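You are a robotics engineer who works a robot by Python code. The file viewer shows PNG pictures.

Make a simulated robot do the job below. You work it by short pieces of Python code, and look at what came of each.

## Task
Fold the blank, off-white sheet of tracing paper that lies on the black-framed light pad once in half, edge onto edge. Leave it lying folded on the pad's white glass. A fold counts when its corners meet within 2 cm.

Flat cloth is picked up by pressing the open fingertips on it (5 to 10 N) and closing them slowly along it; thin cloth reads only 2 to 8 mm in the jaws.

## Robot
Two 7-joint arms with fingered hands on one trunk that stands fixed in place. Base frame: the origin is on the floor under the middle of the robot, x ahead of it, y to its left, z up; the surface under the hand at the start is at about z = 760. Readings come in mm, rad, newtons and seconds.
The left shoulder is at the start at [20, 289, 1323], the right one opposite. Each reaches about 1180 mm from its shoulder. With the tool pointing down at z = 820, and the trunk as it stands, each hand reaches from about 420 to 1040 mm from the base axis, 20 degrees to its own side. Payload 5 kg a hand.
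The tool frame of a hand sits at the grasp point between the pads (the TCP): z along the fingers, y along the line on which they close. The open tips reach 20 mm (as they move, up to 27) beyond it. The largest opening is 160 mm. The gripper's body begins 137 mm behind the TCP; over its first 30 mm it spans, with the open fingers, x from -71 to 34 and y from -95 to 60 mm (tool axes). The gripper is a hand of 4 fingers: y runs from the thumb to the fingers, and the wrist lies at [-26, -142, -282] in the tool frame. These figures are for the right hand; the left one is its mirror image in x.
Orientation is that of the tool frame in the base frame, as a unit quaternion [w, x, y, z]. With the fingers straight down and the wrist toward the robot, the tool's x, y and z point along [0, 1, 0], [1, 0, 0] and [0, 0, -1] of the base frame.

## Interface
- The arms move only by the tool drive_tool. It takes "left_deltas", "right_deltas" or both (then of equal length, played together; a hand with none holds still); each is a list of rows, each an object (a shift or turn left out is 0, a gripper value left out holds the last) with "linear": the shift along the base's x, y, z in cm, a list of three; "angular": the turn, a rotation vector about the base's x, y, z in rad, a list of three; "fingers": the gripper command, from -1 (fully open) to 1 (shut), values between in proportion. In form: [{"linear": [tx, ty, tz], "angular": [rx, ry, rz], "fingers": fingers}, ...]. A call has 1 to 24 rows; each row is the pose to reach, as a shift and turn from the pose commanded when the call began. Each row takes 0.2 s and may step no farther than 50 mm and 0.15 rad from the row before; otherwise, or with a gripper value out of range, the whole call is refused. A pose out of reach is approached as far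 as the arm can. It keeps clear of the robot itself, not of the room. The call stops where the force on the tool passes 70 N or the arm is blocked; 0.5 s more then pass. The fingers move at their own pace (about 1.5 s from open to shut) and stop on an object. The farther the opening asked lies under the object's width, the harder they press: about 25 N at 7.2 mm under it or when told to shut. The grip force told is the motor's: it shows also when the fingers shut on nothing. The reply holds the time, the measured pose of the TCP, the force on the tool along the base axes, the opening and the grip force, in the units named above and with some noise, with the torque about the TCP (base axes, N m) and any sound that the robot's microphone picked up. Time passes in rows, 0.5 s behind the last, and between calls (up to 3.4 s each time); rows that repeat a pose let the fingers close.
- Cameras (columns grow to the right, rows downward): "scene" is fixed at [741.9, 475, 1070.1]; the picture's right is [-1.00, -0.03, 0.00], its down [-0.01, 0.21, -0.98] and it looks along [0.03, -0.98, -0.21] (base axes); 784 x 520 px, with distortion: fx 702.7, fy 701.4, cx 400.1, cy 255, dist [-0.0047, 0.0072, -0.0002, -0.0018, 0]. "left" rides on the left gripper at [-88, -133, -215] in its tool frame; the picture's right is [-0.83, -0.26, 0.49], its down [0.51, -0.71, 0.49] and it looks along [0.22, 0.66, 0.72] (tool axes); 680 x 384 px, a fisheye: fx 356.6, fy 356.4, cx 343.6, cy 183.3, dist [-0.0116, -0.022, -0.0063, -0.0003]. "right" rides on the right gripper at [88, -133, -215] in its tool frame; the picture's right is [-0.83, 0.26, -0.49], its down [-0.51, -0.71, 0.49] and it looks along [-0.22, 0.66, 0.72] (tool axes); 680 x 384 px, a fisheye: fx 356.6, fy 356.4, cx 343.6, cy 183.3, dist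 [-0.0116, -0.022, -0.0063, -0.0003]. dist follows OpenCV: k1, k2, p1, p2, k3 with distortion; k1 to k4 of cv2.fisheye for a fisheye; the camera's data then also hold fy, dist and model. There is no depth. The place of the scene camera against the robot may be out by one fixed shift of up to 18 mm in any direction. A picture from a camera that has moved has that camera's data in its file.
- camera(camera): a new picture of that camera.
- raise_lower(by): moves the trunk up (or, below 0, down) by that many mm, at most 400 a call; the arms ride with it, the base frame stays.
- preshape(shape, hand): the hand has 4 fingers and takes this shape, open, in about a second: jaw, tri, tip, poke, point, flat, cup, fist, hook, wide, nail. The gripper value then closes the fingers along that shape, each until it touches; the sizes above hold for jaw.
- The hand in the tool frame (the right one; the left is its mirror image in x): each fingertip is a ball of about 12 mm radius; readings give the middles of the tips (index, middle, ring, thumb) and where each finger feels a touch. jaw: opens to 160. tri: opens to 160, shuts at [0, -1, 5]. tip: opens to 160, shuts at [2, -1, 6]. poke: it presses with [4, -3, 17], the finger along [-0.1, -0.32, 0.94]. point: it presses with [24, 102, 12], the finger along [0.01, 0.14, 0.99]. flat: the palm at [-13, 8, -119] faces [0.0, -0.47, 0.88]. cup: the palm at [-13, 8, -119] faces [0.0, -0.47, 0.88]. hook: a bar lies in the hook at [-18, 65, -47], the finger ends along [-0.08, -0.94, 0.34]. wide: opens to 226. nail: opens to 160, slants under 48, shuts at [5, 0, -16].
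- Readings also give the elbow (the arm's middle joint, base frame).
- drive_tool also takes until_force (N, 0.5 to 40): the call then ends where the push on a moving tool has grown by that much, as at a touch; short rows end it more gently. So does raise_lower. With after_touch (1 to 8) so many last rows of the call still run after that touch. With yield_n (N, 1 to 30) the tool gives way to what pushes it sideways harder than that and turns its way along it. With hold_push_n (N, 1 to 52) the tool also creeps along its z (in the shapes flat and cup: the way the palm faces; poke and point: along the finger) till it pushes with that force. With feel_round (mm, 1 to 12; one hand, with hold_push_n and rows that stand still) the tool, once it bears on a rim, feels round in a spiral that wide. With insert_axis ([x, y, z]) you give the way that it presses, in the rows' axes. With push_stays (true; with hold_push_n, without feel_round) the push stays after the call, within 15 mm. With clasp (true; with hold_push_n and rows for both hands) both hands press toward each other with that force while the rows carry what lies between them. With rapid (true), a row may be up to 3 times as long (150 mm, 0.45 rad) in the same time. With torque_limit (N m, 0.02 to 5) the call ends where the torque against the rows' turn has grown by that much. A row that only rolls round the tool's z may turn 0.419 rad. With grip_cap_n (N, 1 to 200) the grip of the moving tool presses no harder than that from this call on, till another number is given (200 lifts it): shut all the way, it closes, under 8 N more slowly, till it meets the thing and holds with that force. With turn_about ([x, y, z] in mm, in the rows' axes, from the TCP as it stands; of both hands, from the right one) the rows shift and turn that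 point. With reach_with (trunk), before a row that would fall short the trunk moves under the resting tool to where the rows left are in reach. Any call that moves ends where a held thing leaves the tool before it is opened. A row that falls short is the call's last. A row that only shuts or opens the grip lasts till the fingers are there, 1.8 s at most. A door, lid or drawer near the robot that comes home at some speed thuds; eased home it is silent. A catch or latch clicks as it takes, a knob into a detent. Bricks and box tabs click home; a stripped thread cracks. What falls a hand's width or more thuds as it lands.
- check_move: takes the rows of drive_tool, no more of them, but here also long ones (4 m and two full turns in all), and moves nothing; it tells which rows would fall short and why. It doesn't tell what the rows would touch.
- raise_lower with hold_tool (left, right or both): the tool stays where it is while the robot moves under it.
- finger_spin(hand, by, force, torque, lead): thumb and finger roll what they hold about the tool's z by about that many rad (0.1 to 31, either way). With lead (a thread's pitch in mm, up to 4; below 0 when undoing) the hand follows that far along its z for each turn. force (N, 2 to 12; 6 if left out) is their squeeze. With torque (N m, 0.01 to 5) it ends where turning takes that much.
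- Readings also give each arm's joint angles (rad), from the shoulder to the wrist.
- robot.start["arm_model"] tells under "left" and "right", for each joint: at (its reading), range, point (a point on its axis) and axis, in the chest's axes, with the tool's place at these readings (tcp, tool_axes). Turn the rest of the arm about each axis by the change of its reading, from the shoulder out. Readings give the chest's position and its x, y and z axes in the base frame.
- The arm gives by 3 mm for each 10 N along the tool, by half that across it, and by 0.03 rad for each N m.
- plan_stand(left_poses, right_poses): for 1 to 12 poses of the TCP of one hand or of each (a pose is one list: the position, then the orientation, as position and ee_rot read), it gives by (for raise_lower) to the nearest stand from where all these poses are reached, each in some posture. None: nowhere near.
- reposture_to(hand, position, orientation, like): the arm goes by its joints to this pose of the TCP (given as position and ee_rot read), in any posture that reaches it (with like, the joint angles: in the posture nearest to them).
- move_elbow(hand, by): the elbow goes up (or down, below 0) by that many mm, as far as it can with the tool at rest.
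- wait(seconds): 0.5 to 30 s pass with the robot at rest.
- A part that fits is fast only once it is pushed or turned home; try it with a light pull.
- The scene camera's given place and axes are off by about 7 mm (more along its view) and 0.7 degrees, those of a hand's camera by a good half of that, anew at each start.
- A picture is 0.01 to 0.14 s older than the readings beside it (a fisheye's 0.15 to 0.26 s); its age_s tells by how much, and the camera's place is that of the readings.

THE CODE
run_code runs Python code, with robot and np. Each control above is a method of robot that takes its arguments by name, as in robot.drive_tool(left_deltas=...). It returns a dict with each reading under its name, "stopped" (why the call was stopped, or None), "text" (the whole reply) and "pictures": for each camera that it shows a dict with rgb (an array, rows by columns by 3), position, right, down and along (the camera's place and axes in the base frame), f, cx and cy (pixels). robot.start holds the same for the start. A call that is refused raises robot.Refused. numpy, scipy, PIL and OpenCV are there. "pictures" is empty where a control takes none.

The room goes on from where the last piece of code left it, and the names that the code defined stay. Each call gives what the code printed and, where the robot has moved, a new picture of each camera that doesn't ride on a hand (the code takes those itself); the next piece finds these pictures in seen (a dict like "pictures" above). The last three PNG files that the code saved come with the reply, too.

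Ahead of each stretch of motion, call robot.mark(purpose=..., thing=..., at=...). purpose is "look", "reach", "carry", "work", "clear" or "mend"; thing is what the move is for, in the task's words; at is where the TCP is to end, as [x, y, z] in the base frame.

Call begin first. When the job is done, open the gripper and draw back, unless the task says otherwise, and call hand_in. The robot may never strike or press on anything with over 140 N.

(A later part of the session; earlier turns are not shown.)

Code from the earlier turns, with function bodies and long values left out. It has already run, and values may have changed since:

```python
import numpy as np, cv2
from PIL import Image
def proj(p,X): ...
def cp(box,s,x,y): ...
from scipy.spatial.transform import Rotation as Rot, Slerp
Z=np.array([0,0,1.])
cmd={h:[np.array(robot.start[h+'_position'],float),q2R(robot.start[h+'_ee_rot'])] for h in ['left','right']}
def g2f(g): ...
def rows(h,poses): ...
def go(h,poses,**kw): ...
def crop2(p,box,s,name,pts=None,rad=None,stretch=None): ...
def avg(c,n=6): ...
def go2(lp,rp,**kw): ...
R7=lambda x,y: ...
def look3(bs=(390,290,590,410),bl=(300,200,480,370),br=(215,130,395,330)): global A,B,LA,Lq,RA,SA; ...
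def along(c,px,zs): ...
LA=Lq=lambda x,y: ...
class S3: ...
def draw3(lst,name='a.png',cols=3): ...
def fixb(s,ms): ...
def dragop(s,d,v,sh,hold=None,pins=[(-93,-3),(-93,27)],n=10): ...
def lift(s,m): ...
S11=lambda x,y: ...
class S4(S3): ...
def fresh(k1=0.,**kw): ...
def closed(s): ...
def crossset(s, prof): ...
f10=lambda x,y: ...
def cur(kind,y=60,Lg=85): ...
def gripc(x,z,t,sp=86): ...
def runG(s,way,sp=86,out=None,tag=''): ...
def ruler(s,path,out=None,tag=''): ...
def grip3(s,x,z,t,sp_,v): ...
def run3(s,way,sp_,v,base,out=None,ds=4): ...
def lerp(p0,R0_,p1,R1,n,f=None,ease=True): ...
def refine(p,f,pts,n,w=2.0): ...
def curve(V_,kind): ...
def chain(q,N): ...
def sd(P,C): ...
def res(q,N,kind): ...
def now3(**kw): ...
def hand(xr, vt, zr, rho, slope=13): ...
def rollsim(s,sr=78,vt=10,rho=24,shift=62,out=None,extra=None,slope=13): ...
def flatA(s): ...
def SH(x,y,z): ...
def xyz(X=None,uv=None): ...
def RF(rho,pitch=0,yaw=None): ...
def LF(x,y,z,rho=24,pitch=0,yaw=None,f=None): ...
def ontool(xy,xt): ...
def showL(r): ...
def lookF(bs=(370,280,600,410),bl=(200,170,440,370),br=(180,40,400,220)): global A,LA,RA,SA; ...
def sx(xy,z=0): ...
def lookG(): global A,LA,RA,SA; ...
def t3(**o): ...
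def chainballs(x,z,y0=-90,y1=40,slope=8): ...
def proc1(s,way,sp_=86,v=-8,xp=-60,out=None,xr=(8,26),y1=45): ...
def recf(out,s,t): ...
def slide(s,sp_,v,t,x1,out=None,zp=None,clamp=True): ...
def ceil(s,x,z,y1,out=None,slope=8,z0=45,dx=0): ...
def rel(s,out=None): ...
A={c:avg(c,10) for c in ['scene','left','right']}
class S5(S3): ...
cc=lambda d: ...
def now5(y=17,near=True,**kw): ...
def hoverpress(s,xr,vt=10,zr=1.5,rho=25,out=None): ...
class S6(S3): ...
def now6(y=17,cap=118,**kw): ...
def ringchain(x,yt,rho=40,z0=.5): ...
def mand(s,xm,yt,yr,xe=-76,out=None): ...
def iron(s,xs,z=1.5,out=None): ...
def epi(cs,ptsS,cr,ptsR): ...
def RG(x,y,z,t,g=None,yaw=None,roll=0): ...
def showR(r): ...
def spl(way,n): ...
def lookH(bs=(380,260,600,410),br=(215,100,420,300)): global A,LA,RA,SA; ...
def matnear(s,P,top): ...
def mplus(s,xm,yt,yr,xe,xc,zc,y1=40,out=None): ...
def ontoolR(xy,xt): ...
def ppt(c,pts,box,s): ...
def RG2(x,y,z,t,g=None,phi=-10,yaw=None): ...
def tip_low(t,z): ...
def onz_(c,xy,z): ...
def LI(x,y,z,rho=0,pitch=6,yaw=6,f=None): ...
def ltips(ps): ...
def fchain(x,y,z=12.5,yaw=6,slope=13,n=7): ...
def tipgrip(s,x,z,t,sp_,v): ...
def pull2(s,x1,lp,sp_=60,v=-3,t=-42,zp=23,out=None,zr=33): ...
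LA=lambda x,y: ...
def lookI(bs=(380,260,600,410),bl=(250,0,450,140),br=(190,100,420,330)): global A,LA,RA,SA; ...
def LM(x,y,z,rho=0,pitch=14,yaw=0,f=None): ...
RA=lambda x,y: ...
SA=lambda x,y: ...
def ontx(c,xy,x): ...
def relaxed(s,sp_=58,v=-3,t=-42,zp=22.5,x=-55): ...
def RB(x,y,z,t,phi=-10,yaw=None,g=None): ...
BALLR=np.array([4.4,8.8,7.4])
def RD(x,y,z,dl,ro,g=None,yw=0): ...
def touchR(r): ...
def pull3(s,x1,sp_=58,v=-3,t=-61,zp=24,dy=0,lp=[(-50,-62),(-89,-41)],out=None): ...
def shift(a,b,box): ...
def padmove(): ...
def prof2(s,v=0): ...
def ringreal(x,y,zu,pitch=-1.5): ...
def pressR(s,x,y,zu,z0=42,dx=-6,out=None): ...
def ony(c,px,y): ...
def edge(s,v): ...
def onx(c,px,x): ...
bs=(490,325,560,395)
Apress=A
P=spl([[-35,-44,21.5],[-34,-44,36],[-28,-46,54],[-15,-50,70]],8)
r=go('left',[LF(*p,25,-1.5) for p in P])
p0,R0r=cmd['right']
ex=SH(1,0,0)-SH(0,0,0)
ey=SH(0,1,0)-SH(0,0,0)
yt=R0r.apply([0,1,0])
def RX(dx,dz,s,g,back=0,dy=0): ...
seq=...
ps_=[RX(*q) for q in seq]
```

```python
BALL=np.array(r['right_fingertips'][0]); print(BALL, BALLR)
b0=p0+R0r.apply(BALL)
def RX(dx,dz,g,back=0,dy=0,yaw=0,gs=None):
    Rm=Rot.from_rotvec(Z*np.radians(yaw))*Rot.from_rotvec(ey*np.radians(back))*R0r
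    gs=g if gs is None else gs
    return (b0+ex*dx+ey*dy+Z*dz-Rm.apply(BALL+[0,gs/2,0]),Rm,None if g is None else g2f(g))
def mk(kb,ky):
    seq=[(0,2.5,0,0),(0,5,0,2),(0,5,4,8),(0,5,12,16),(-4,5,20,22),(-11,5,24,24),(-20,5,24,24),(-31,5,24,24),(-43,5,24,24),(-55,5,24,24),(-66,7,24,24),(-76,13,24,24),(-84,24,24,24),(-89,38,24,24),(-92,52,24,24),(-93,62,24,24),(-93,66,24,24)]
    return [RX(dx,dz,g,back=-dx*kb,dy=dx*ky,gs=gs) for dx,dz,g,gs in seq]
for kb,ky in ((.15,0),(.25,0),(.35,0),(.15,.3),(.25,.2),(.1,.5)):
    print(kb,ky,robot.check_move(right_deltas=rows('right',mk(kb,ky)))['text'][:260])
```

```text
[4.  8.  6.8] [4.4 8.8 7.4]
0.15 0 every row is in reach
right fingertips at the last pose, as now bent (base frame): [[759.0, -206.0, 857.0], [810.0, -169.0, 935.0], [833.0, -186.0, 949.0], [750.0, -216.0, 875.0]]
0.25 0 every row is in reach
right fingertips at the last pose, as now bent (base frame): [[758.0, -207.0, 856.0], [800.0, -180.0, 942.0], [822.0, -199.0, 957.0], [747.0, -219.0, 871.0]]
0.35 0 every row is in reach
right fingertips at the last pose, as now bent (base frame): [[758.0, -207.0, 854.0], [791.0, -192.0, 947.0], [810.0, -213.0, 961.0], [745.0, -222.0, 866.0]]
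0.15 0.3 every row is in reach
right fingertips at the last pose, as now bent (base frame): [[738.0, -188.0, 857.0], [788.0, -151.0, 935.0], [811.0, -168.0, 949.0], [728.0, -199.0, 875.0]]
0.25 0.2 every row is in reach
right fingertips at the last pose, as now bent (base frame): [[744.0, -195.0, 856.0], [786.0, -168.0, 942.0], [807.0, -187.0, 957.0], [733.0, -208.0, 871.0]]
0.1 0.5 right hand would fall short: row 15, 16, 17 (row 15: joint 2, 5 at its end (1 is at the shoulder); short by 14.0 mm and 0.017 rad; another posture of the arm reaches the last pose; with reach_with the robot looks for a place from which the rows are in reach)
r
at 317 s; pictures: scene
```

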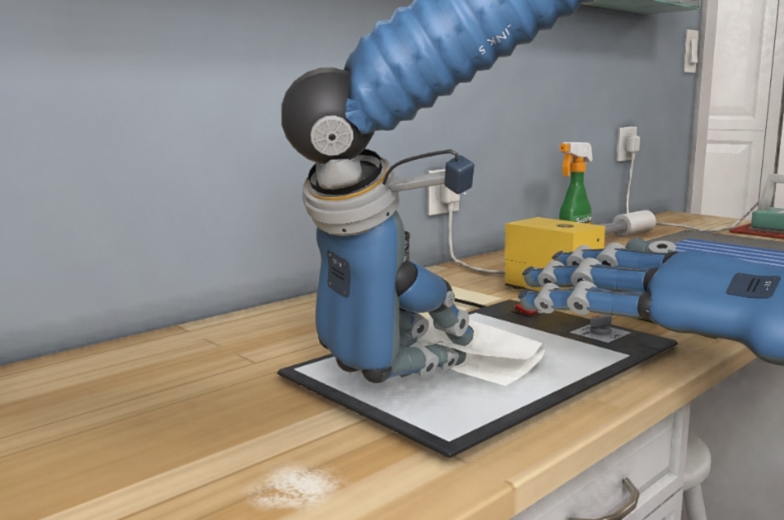

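```python
def campred(h,pose):
    c=A[h]; p,Rm=cmd[h]; q=dict(c); D=pose[1]*Rm.inv()
    q['position']=pose[0]+D.apply(np.array(c['position'])-p)
    for k in ('right','down','along'): q[k]=D.apply(c[k])
    return q
Pq=[(-114,-74,2),(-114,74,2),(-100,-74,0),(-100,74,0),(-18,-74,25),(-18,74,25)]
for e in [(-93,66,24,14),(-93,66,24,23),(-85,90,24,15),(-75,90,24,12),(-70,110,24,15),(-72,70,24,11)]:
    ps=RX(*e); q=campred('right',ps)
    print(e,xyz(q['position']),[proj(q,SH(*x))[0].round(0).tolist() for x in Pq], 'scene ball',proj(A['scene'],ps[0])[0].round(0))
print([proj(A['scene'],SH(*x))[0].round(0).tolist() for x in Pq])
Image.fromarray(A['right']['rgb']).resize((1360,768)).save('c.png')
```

```text
(-93, 66, 24, 14) [-261.  -111.   323.8] [[231.0, 241.0], [361.0, 278.0], [227.0, 252.0], [356.0, 287.0], [206.0, 328.0], [333.0, 354.0]] scene ball [399. 307.]
(-93, 66, 24, 23) [-221.4 -111.   333.8] [[227.0, 255.0], [360.0, 291.0], [223.0, 267.0], [355.0, 301.0], [204.0, 348.0], [336.0, 372.0]] scene ball [401. 308.]
(-85, 90, 24, 15) [-248.7 -111.   349.2] [[233.0, 226.0], [358.0, 263.0], [229.0, 237.0], [352.0, 273.0], [208.0, 311.0], [331.0, 339.0]] scene ball [405. 283.]
(-75, 90, 24, 12) [-251.6 -111.   344.7] [[238.0, 212.0], [362.0, 251.0], [234.0, 223.0], [357.0, 260.0], [212.0, 297.0], [334.0, 326.0]] scene ball [410. 280.]
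(-70, 110, 24, 15) [-233.7 -111.   369.2] [[238.0, 207.0], [358.0, 245.0], [234.0, 218.0], [352.0, 254.0], [213.0, 291.0], [332.0, 320.0]] scene ball [414. 261.]
(-72, 70, 24, 11) [-252.8 -111.   323.1] [[239.0, 216.0], [369.0, 256.0], [234.0, 227.0], [363.0, 265.0], [212.0, 304.0], [339.0, 333.0]] scene ball [412. 299.]
[[489.0, 397.0], [383.0, 363.0], [497.0, 395.0], [391.0, 362.0], [538.0, 352.0], [434.0, 325.0]]
at 317 s; pictures: c.png
```

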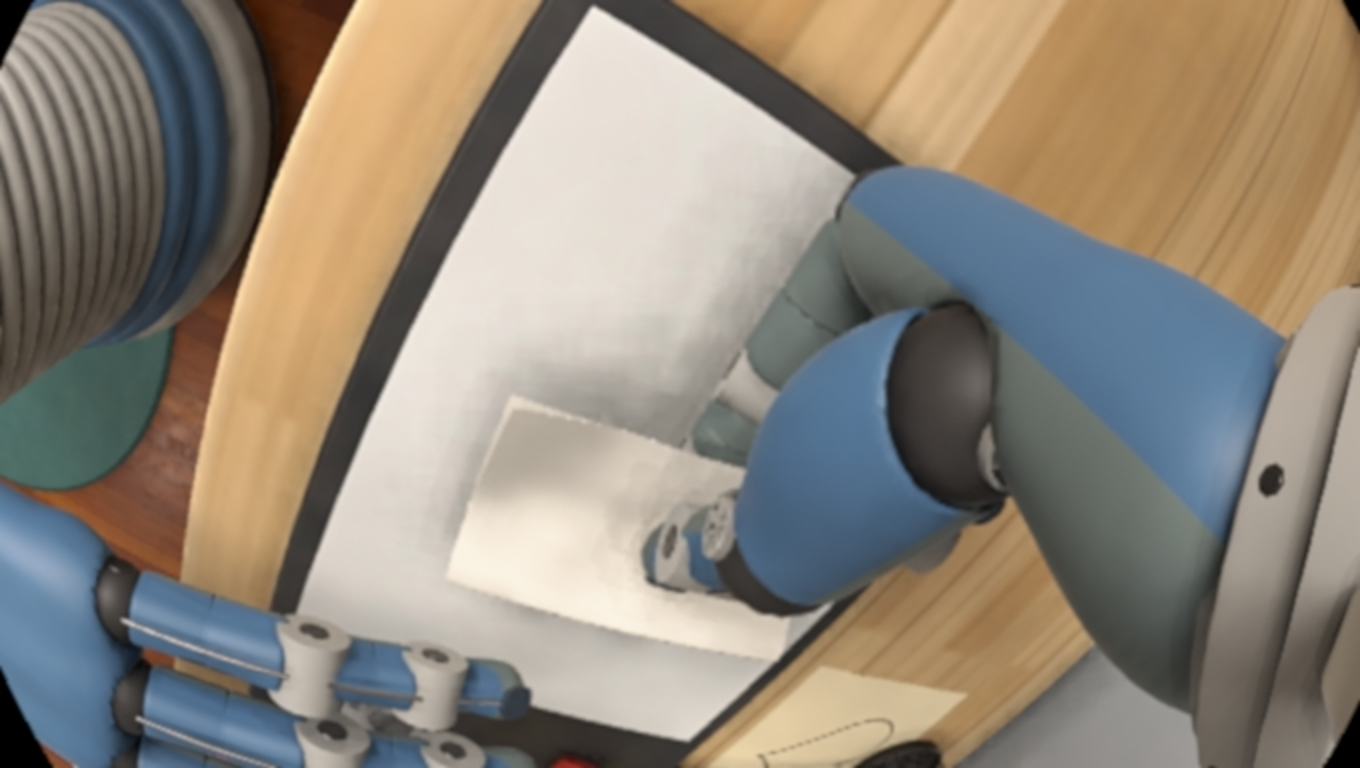

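```python
seq=[(0,2.5,0,0,0,0),(0,5,0,2,0,0),(0,5.5,4,8,0,0),(0,6,12,16,.5,0),(-4,6,20,22,1.5,0),(-11,6,24,24,3,0),(-20,6,24,24,5,0),(-31,6,24,24,7.5,0),(-43,6.5,24,24,10,0),(-55,7,24,24,12.5,0),(-66,9,24,28,14.5,1),(-75,15,30,42,16,3),(-81,25,48,62,17.5,6),(-85,38,70,84,18.5,9),(-87,48,90,98,19,12),(-88,54,100,100,19,14),(-88,56,100,100,19,15)]
ps_=[RX(dx,dz,g,back=b,dy=dy,gs=gs) for dx,dz,g,gs,b,dy in seq]
ck=robot.check_move(right_deltas=rows('right',ps_))['text']; print(ck[:250])
q=campred('right',ps_[-1]); print([proj(q,SH(*x))[0].round(0).tolist() for x in Pq])
if ck.startswith('every'):
    robot.mark(purpose='clear',thing='tracing paper',at=[float(v) for v in ps_[-1][0]])
    r=go('right',ps_); showR(r)
    lookH(bs=(340,250,600,420),br=(170,150,420,384))
```

```text
every row is in reach
right fingertips at the last pose, as now bent (base frame): [[743.0, -235.0, 872.0], [789.0, -203.0, 954.0], [811.0, -221.0, 969.0], [733.0, -247.0, 888.0]]
[[233.0, 213.0], [362.0, 253.0], [228.0, 225.0], [357.0, 263.0], [206.0, 305.0], [336.0, 335.0]]
t 321.8 stopped None uvz [-63.6   9.1 882.5] F [0.4, -0.1, -1.0] T [0.0, 0.01, -0.01] gap 99.0 grip 0.0
 tips tool [[-0.1, 61.8, 5.8], [-16.1, -5.4, -73.6], [-45.3, -10.8, -86.8], [0.2, -64.1, 5.7]]
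 tips uvz [[-104.7, 19.5, 837.1], [-108.5, 19.7, 942.3], [-111.3, 46.8, 960.0], [-13.1, -1.1, 921.0]]
 R pinch [-128.7    6.3  105.9] tips [[-172.3, 20.7, 64.5], [-176.1, 21.3, 169.7], [-176.2, 48.5, 187.4], [-83.1, -8.7, 148.4]] F uvz -0.2 0.4 -1.0
at 322 s; pictures: scene, a.png, c.png
```

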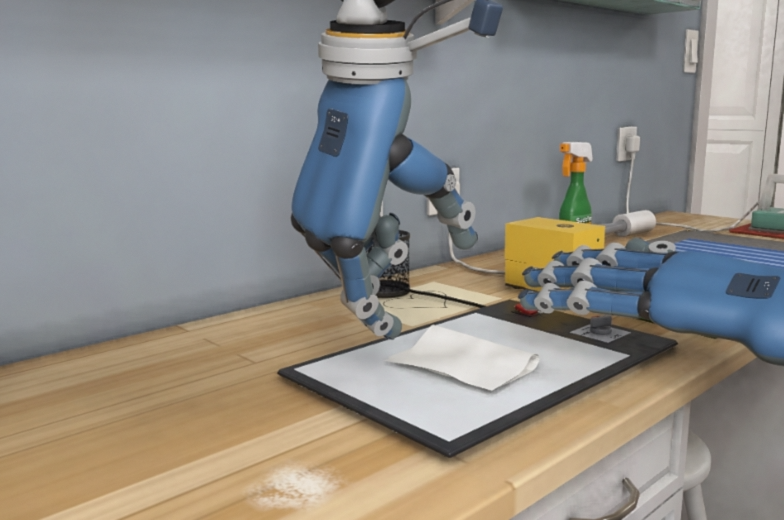

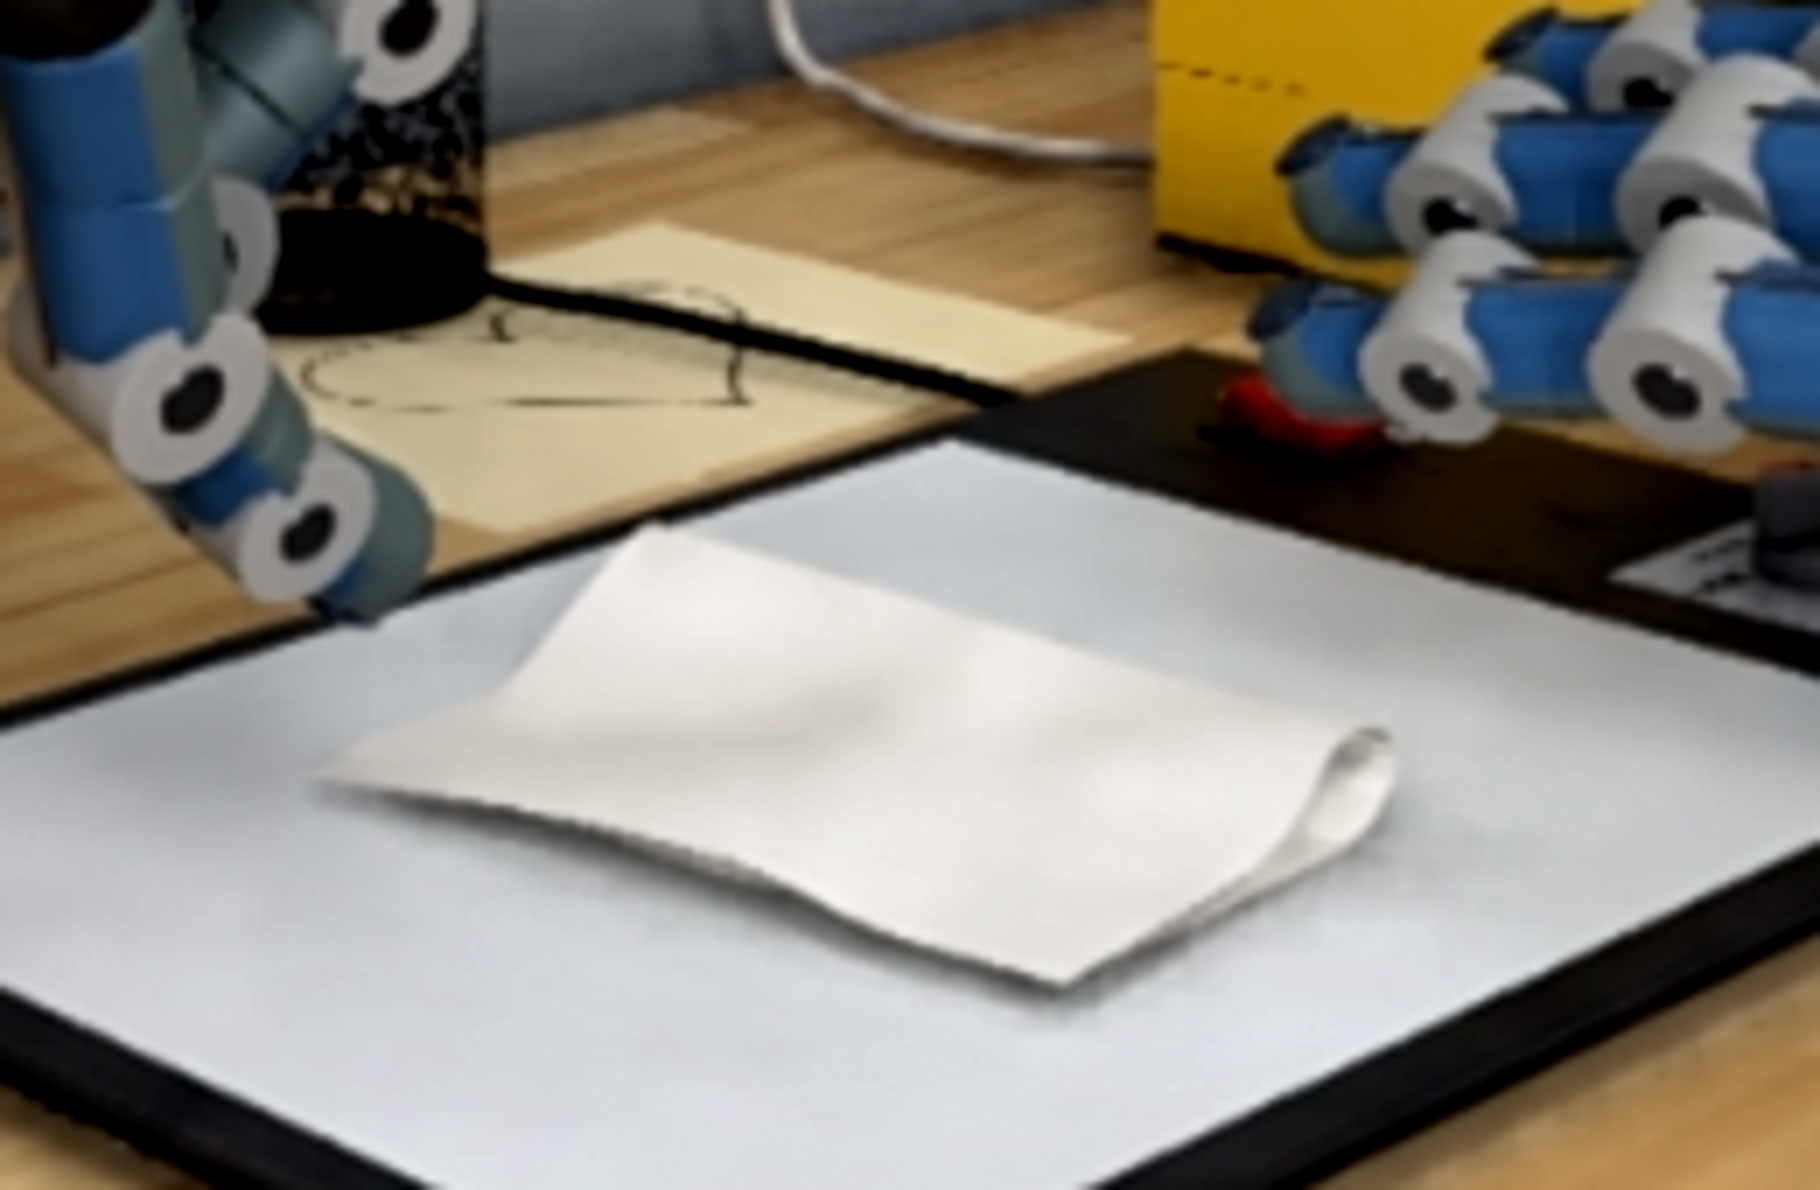

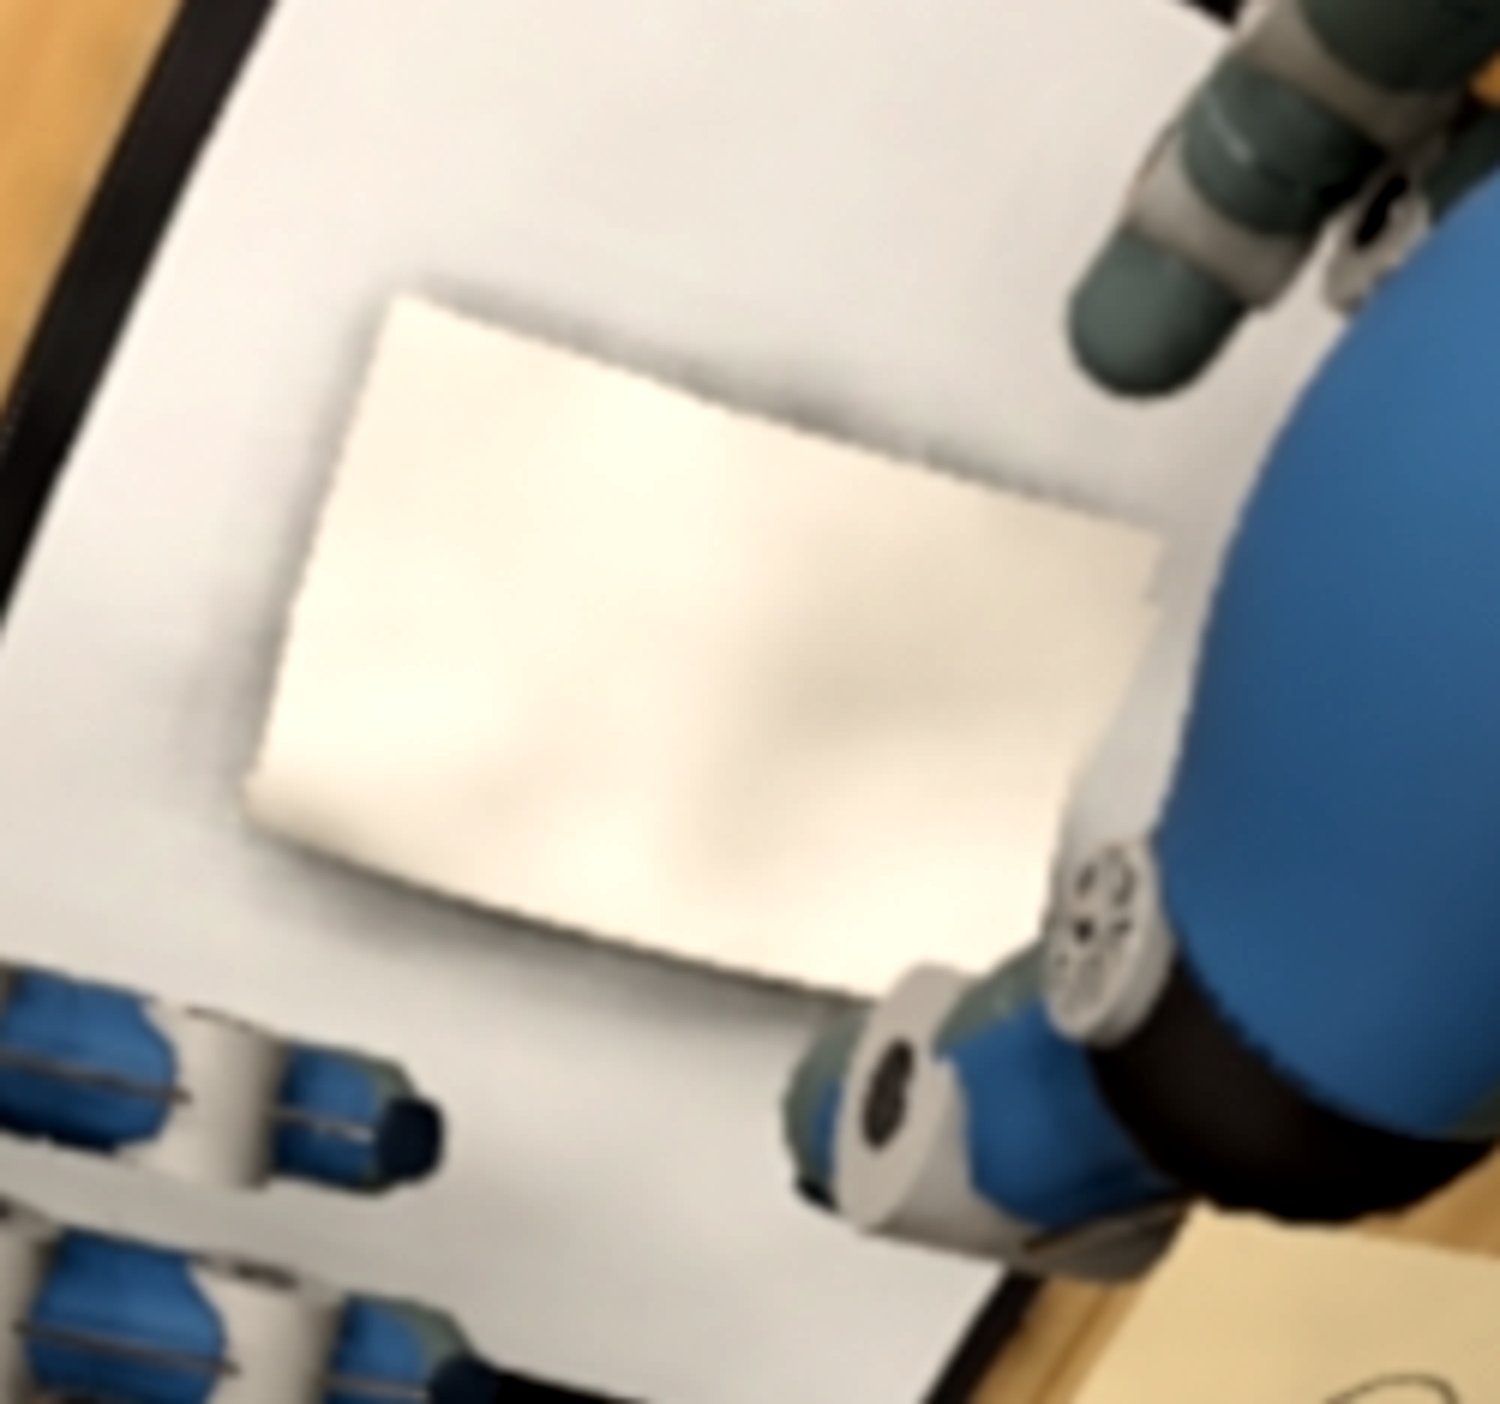

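```python
print('flap near',t3(scene=(1062,986),right=(398,290)))
print('flap far',t3(scene=(312,775),right=(1165,542)))
print('bottom far (z=0,2)',onz_('right',(1163,603),0),onz_('right',(1163,603),2))
print('ridge near',t3(scene=(1378,730),right=(245,795)))
A={c:avg(c,24) for c in ['scene','left','right']}
bs=(470,340,550,400); crop2(A['scene'],bs,20,'a.png',stretch=(100,240))
br=(325,215,385,295); crop2(A['right'],br,18,'c.png',stretch=(170,245))
bs2=(375,315,475,390); crop2(A['scene'],bs2,16,'b.png',stretch=(100,240))
```

```text
flap near (array([-130.4,  -76.6,    6. ]), [0.3, 0.3])
flap far (array([-128.1,   69.7,    1.9]), [0.3, 0.3])
bottom far (z=0,2) [-116.2   74.9    0. ] [-116.8   73.8    2. ]
ridge near (array([-43.2, -77.6,  20.2]), [0.7, 0.7])
at 322 s; pictures: a.png, c.png, b.png
```

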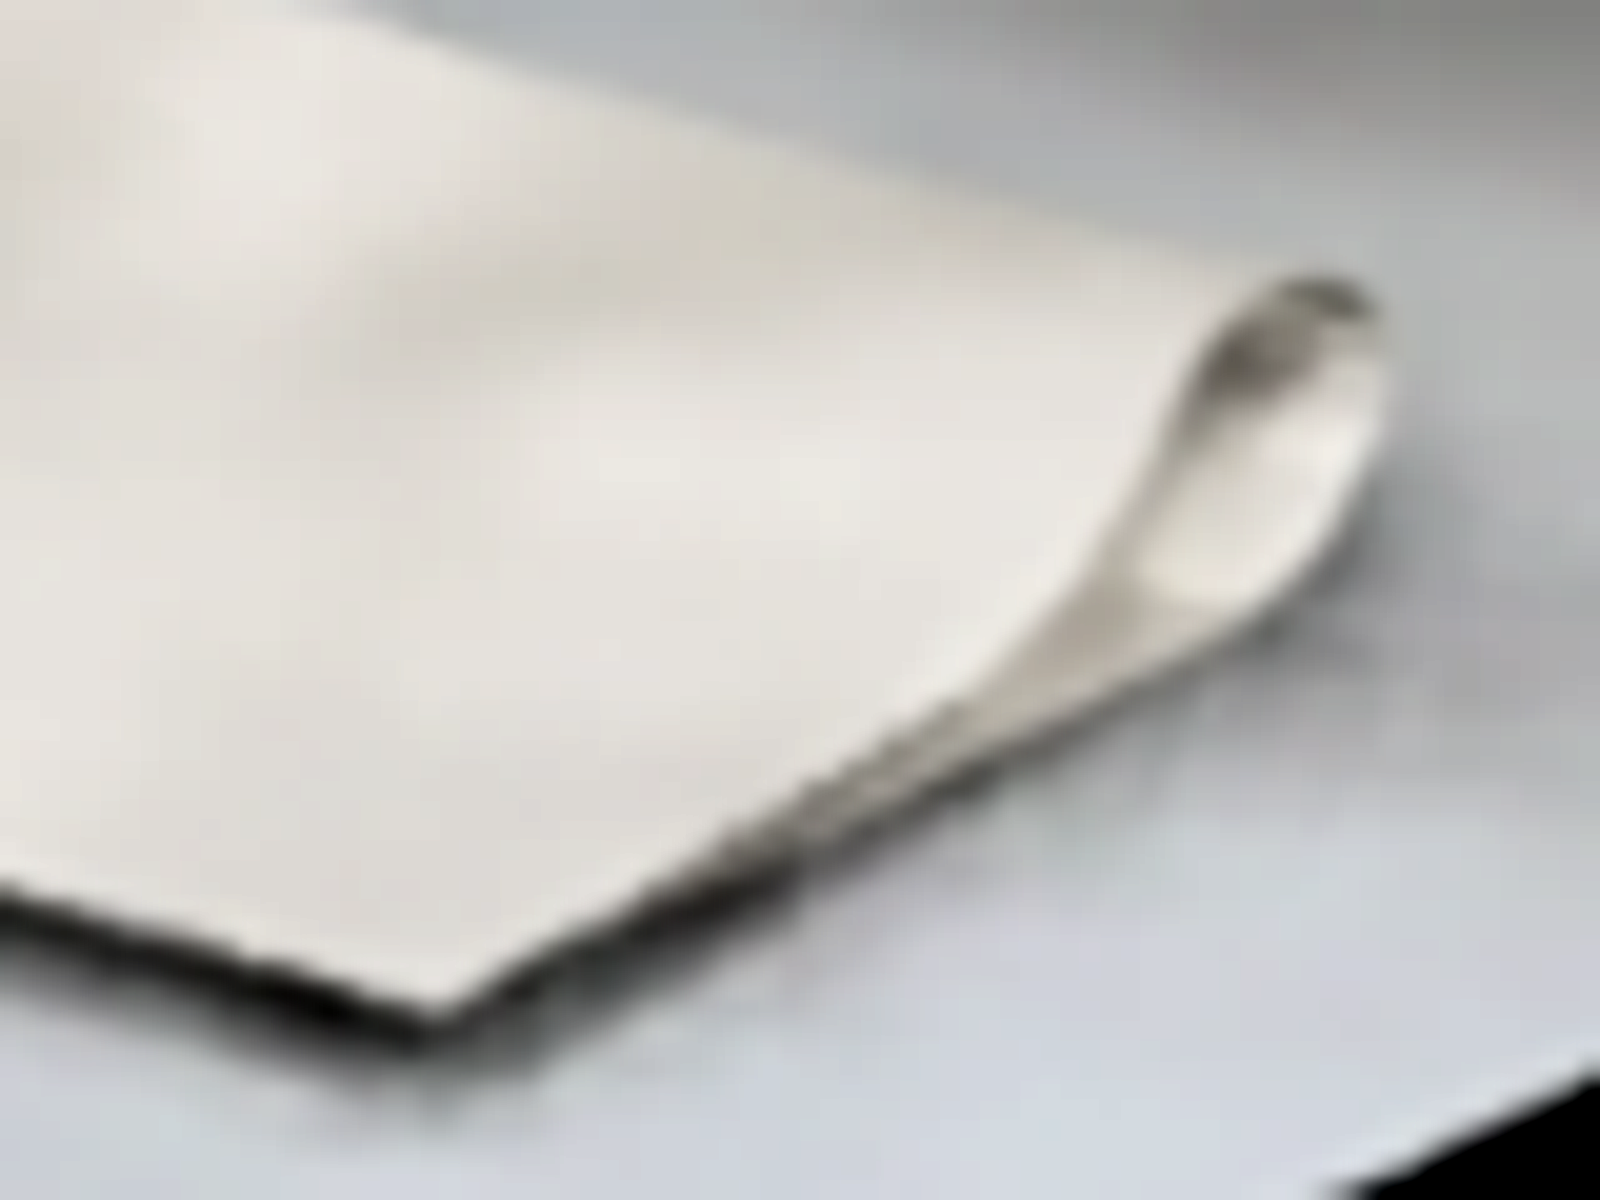

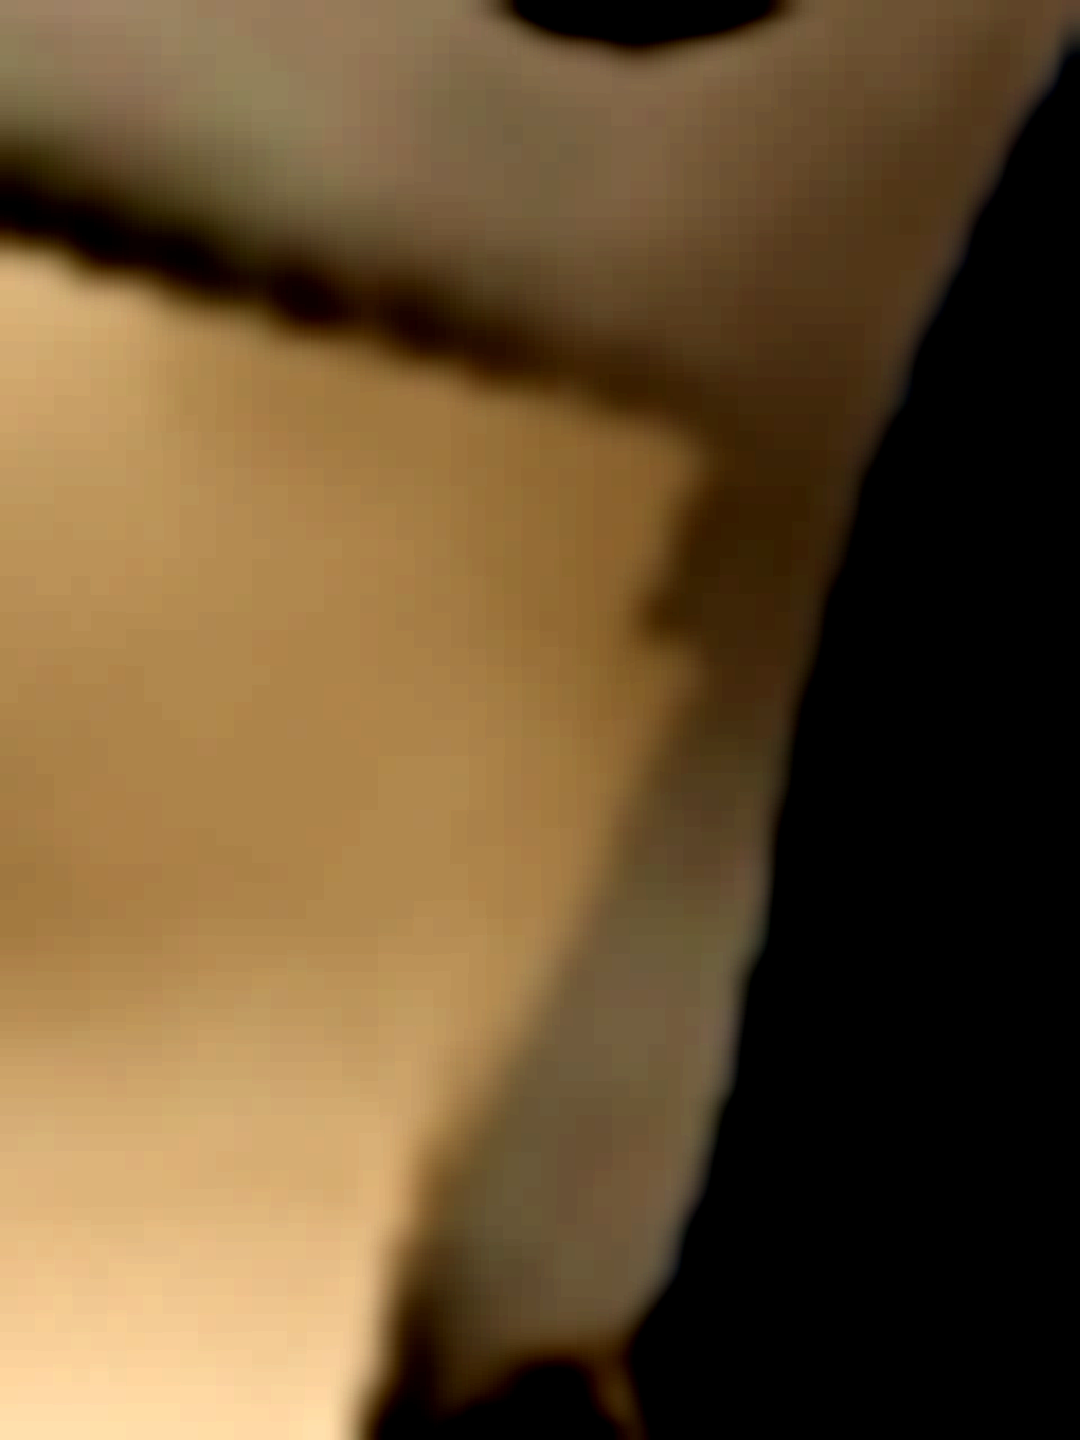

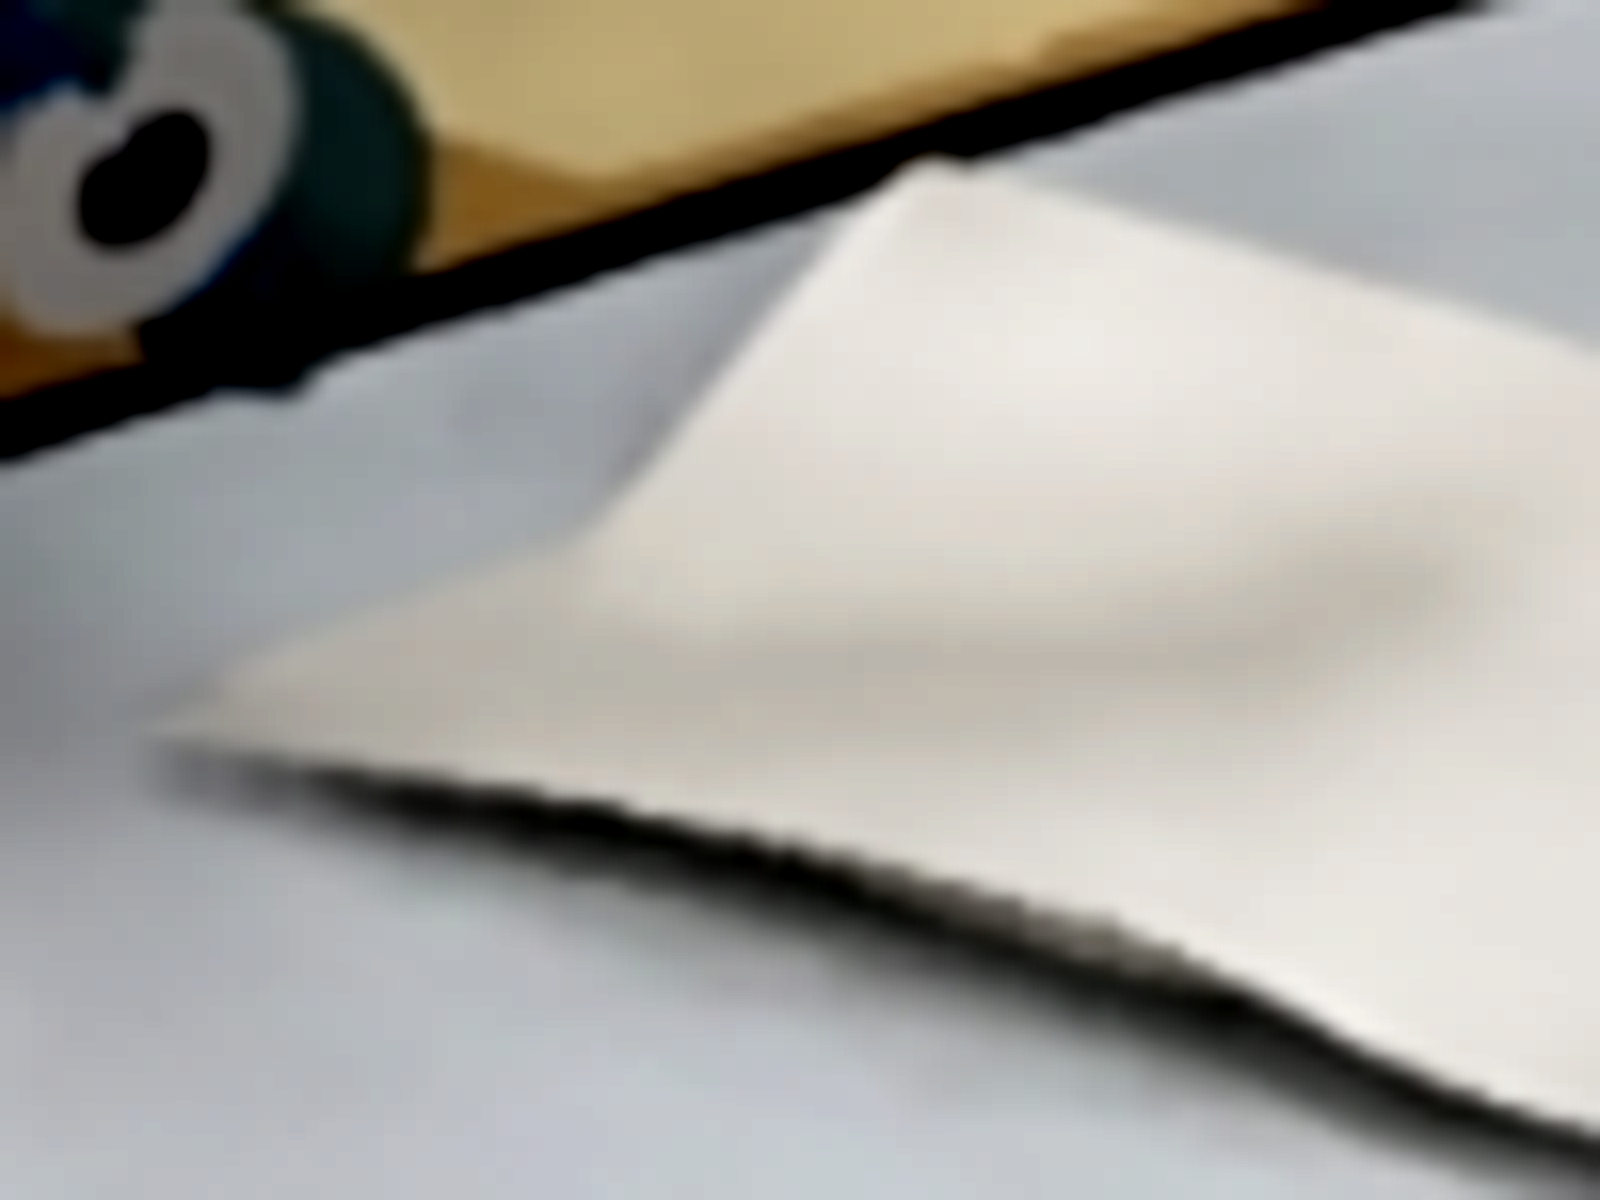

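```python
bs=(470,340,550,400)
print('bottom edge')
for q in [(640,905),(800,850),(950,775),(1100,700),(1230,630),(1310,560),(1365,460),(1388,370),(1378,305),(1330,272),(1270,290),(1215,335),(1175,405),(1130,500),(1070,590),(990,675),(870,760),(740,835),(600,925),(440,1022)]:
    print(q,ony('scene',cp(bs,20,*q),-73),ony('scene',cp(bs,20,*q),-76))
bs2=(375,315,475,390)
print('far edge')
for q in [(145,730),(360,620),(575,535),(660,455),(790,290),(925,160)]:
    print(q,ony('scene',cp(bs2,16,*q),70))
print('ridge')
epi('scene',[(1378,730),(1200,690),(1000,628),(800,568),(655,522)],'right',[(247,805),(330,860),(420,890),(520,918),(650,950),(780,982),(870,1000)])
Ab=A; A=Apress
bsp=(490,325,560,395)
print('pressed before')
for q in [(285,1065),(600,895),(880,760),(985,680),(990,620),(975,555),(930,570),(870,630),(800,705)]: print(q,ony('scene',cp(bsp,18,*q),-74.5))
A=Ab
```

```text
bottom edge
(640, 905) [-104.8  -73.     2.8] [-109.6  -76.     5.1]
(800, 850) [-89.  -73.    0.8] [-94.1 -76.    3.2]
(950, 775) [-73.9 -73.    0.2] [-79.  -76.    2.6]
(1100, 700) [-58.2 -73.   -0.4] [-63.4 -76.    2. ]
(1230, 630) [-44.2 -73.   -0.6] [-49.7 -76.    1.8]
(1310, 560) [-35.6 -73.    0.9] [-41.  -76.    3.3]
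(1365, 460) [-29.9 -73.    5.1] [-35.3 -76.    7.4]
(1388, 370) [-27.6 -73.    9.8] [-33.1 -76.   12.1]
(1378, 305) [-29.1 -73.   14. ] [-34.5 -76.   16.3]
(1330, 272) [-34.6 -73.   17.6] [-40.  -76.   19.8]
(1270, 290) [-41.2 -73.   18.4] [-46.6 -76.   20.7]
(1215, 335) [-47.2 -73.   17.5] [-52.5 -76.   19.8]
(1175, 405) [-51.3 -73.   14.6] [-56.5 -76.1  16.9]
(1130, 500) [-55.8 -73.   10.5] [-61.  -76.   12.8]
(1070, 590) [-61.8 -73.    7.1] [-67.  -76.    9.4]
(990, 675) [-70.1 -73.    4.7] [-75.2 -76.    7.1]
(870, 760) [-82.2 -73.    3.7] [-87.2 -76.1   6.1]
(740, 835) [-95.2 -73.    3.6] [-100.1  -76.     5.9]
(600, 925) [-108.6  -73.     2.9] [-113.5  -76.     5.3]
(440, 1022) [-123.7  -73.     2.5] [-128.4  -76.     4.9]
far edge
(145, 730) [-129.2   70.     2.4]
(360, 620) [-105.6   70.     4. ]
(575, 535) [-81.   70.    3.7]
(660, 455) [-70.9  70.    7.2]
(790, 290) [-55.2  70.   16.2]
(925, 160) [-38.6  70.   22.4]
ridge
(247, 805) [[-41.7, -76.1, 19.7]]
(330, 860) [[-33.9, -59.5, 15.8]]
(420, 890) [[-32.2, -42.9, 14.9]]
(520, 918) [[-31.9, -24.5, 15.4]]
(650, 950) [[-32.6, -0.8, 17.1]]
(780, 982) [[-32.4, 23.9, 18.0]]
(870, 1000) [[-33.0, 41.1, 19.0]]
pressed before
(285, 1065) [-99.7 -74.5   2.7]
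(600, 895) [-64.4 -74.5   2.2]
(880, 760) [-30.7 -74.5   0.7]
(985, 680) [-17.7 -74.5   2.1]
(990, 620) [-17.3 -74.5   6. ]
(975, 555) [-19.6 -74.5  11. ]
(930, 570) [-25.3 -74.5  11.6]
(870, 630) [-32.6 -74.5   9.8]
(800, 705) [-41.  -74.5   7.4]
at 322 s; pictures: none, as the robot has not moved
```

```python
Afree=A
n=12
pl,Rl=cmd['left']; pr,Rr=cmd['right']
pl1=pl+ex*10-ey*120+Z*115
Rr1=Rot.from_rotvec(ey*np.radians(14))*Rr; pr1=pr+ex*5-ey*15+Z*125
lp=lerp(pl,Rl,pl1,Rl,n); rp=lerp(pr,Rr,pr1,Rr1,n)
rp=[(p,R_,g2f(100+60*min(1,max(0,(i-1)/7)))) for i,(p,R_,f) in enumerate(rp)]
ck=robot.check_move(left_deltas=rows('left',lp),right_deltas=rows('right',rp))['text']; print(ck)
q=campred('right',rp[-1]); print([proj(q,SH(*x))[0].round(0).tolist() for x in [(-130,-76,5),(-128,70,2),(-32,-75,15),(-32,70,15)]])
print('right wrist',pr1+Rr1.apply([-26,-142,-282]),xyz(pr1+Rr1.apply([-26,-142,-282])),'cam',xyz(q['position']))
print(robot.start['right_position'],robot.start['left_position'])
```

```text
left hand would fall short: row 11, 12 (row 11: the arm would meet the robot's body; short by 11.0 mm and 0.0 rad; the last pose is in reach with the trunk moved by 50.0 mm; with reach_with the robot looks for a place from which the rows are in reach)
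left fingertips at the last pose, as now bent (base frame): [[476.0, -276.0, 992.0], [513.0, -259.0, 976.0], [523.0, -223.0, 959.0], [394.0, -260.0, 1010.0]]
right fingertips at the last pose, as now bent (base frame): [[772.0, -202.0, 973.0], [757.0, -220.0, 1077.0], [776.0, -240.0, 1094.0], [681.0, -266.0, 1033.0]]
[[232.0, 216.0], [330.0, 248.0], [213.0, 289.0], [314.0, 314.0]]
right wrist [ 731.07352528 -218.94919122 1325.21336151] [-140.6  -14.5  552.6] cam [-139.9 -123.7  474.4]
[590.0, -618.8, 964.4] [698.8, 42.4, 1023.5]
at 322 s; pictures: scene
```

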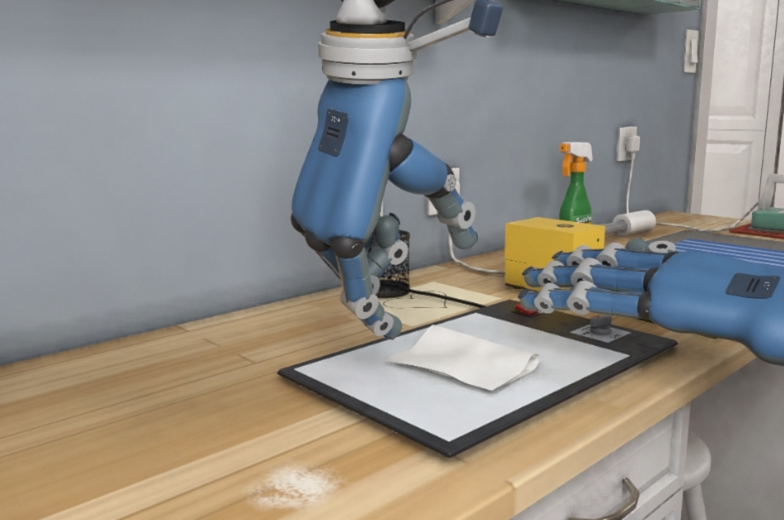

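```python
pl1=pl-ex*25-ey*100+Z*120
lp=lerp(pl,Rl,pl1,Rl,n)
ck=robot.check_move(left_deltas=rows('left',lp),right_deltas=rows('right',rp))['text']; print(ck)
if 'fall short' not in ck:
    robot.mark(purpose='clear',thing='folded tracing paper',at=[float(v) for v in pr1])
    r=go2(lp,rp); showL(r); showR(r)
    A={c:avg(c,16) for c in ['scene','left','right']}
    bs=(370,305,560,410); crop2(A['scene'],bs,9,'a.png',stretch=(70,240)); SA=lambda x,y,bs=bs:cp(bs,9,x,y)
    br=(190,190,360,335); crop2(A['right'],br,10,'c.png',stretch=(120,250)); RA=lambda x,y,br=br:cp(br,10,x,y)
    Image.fromarray(A['left']['rgb']).resize((1360,768),Image.BICUBIC).save('b.png')
    padmove()
```

```text
every row is in reach
left fingertips at the last pose, as now bent (base frame): [[514.0, -261.0, 997.0], [551.0, -245.0, 981.0], [561.0, -209.0, 964.0], [432.0, -246.0, 1015.0]]
right fingertips at the last pose, as now bent (base frame): [[772.0, -202.0, 973.0], [757.0, -220.0, 1077.0], [776.0, -240.0, 1094.0], [681.0, -266.0, 1033.0]]
t 325.5 stopped None uvz [ 151.  -245.   888.4] F [-0.2, -0.6, 0.7] T [0.02, -0.01, -0.03] gap 153.6 grip 0.1
 tips tool [[-21.2, 152.3, -39.2], [18.2, 168.8, -31.2], [56.8, 154.4, -38.2], [-65.9, 90.6, -75.4]]
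 tips uvz [[114.1, -135.7, 997.3], [76.5, -120.4, 981.7], [43.5, -139.1, 964.2], [160.0, -203.7, 1016.7]]
t 325.5 stopped None uvz [ -59.2   -5.4 1007.2] F [0.7, -0.4, -0.2] T [0.02, 0.02, 0.0] gap 152.9 grip 0.1
 tips tool [[1.0, 91.2, 3.5], [-16.1, -5.4, -73.6], [-45.3, -10.8, -86.8], [-0.3, -93.8, 3.0]]
 tips uvz [[-136.7, 7.4, 960.8], [-88.3, 6.6, 1075.8], [-86.8, 34.1, 1093.1], [23.7, -19.1, 1049.1]]
 L tips xyz (index,middle,ring,thumb) [[30.3, -155.1, 224.7], [-5.6, -136.2, 209.1], [-40.3, -151.6, 191.6], [69.4, -227.3, 244.1]] F [-0.2, -0.6, 0.7]
 R pinch [-126.7   -8.6  229.8] tips [[-205.3, 11.8, 188.2], [-157.2, 6.3, 303.2], [-153.1, 33.5, 320.5], [-48.3, -30.2, 276.5]] F uvz -0.2 0.8 -0.2
pad px: near corner [ 0.02 -0.03] left corner [ 0.01 -0.01] switch [-0.28 -0.12] ref [-0.21  0.01]
at 349 s; pictures: scene, a.png, c.png, b.png
```

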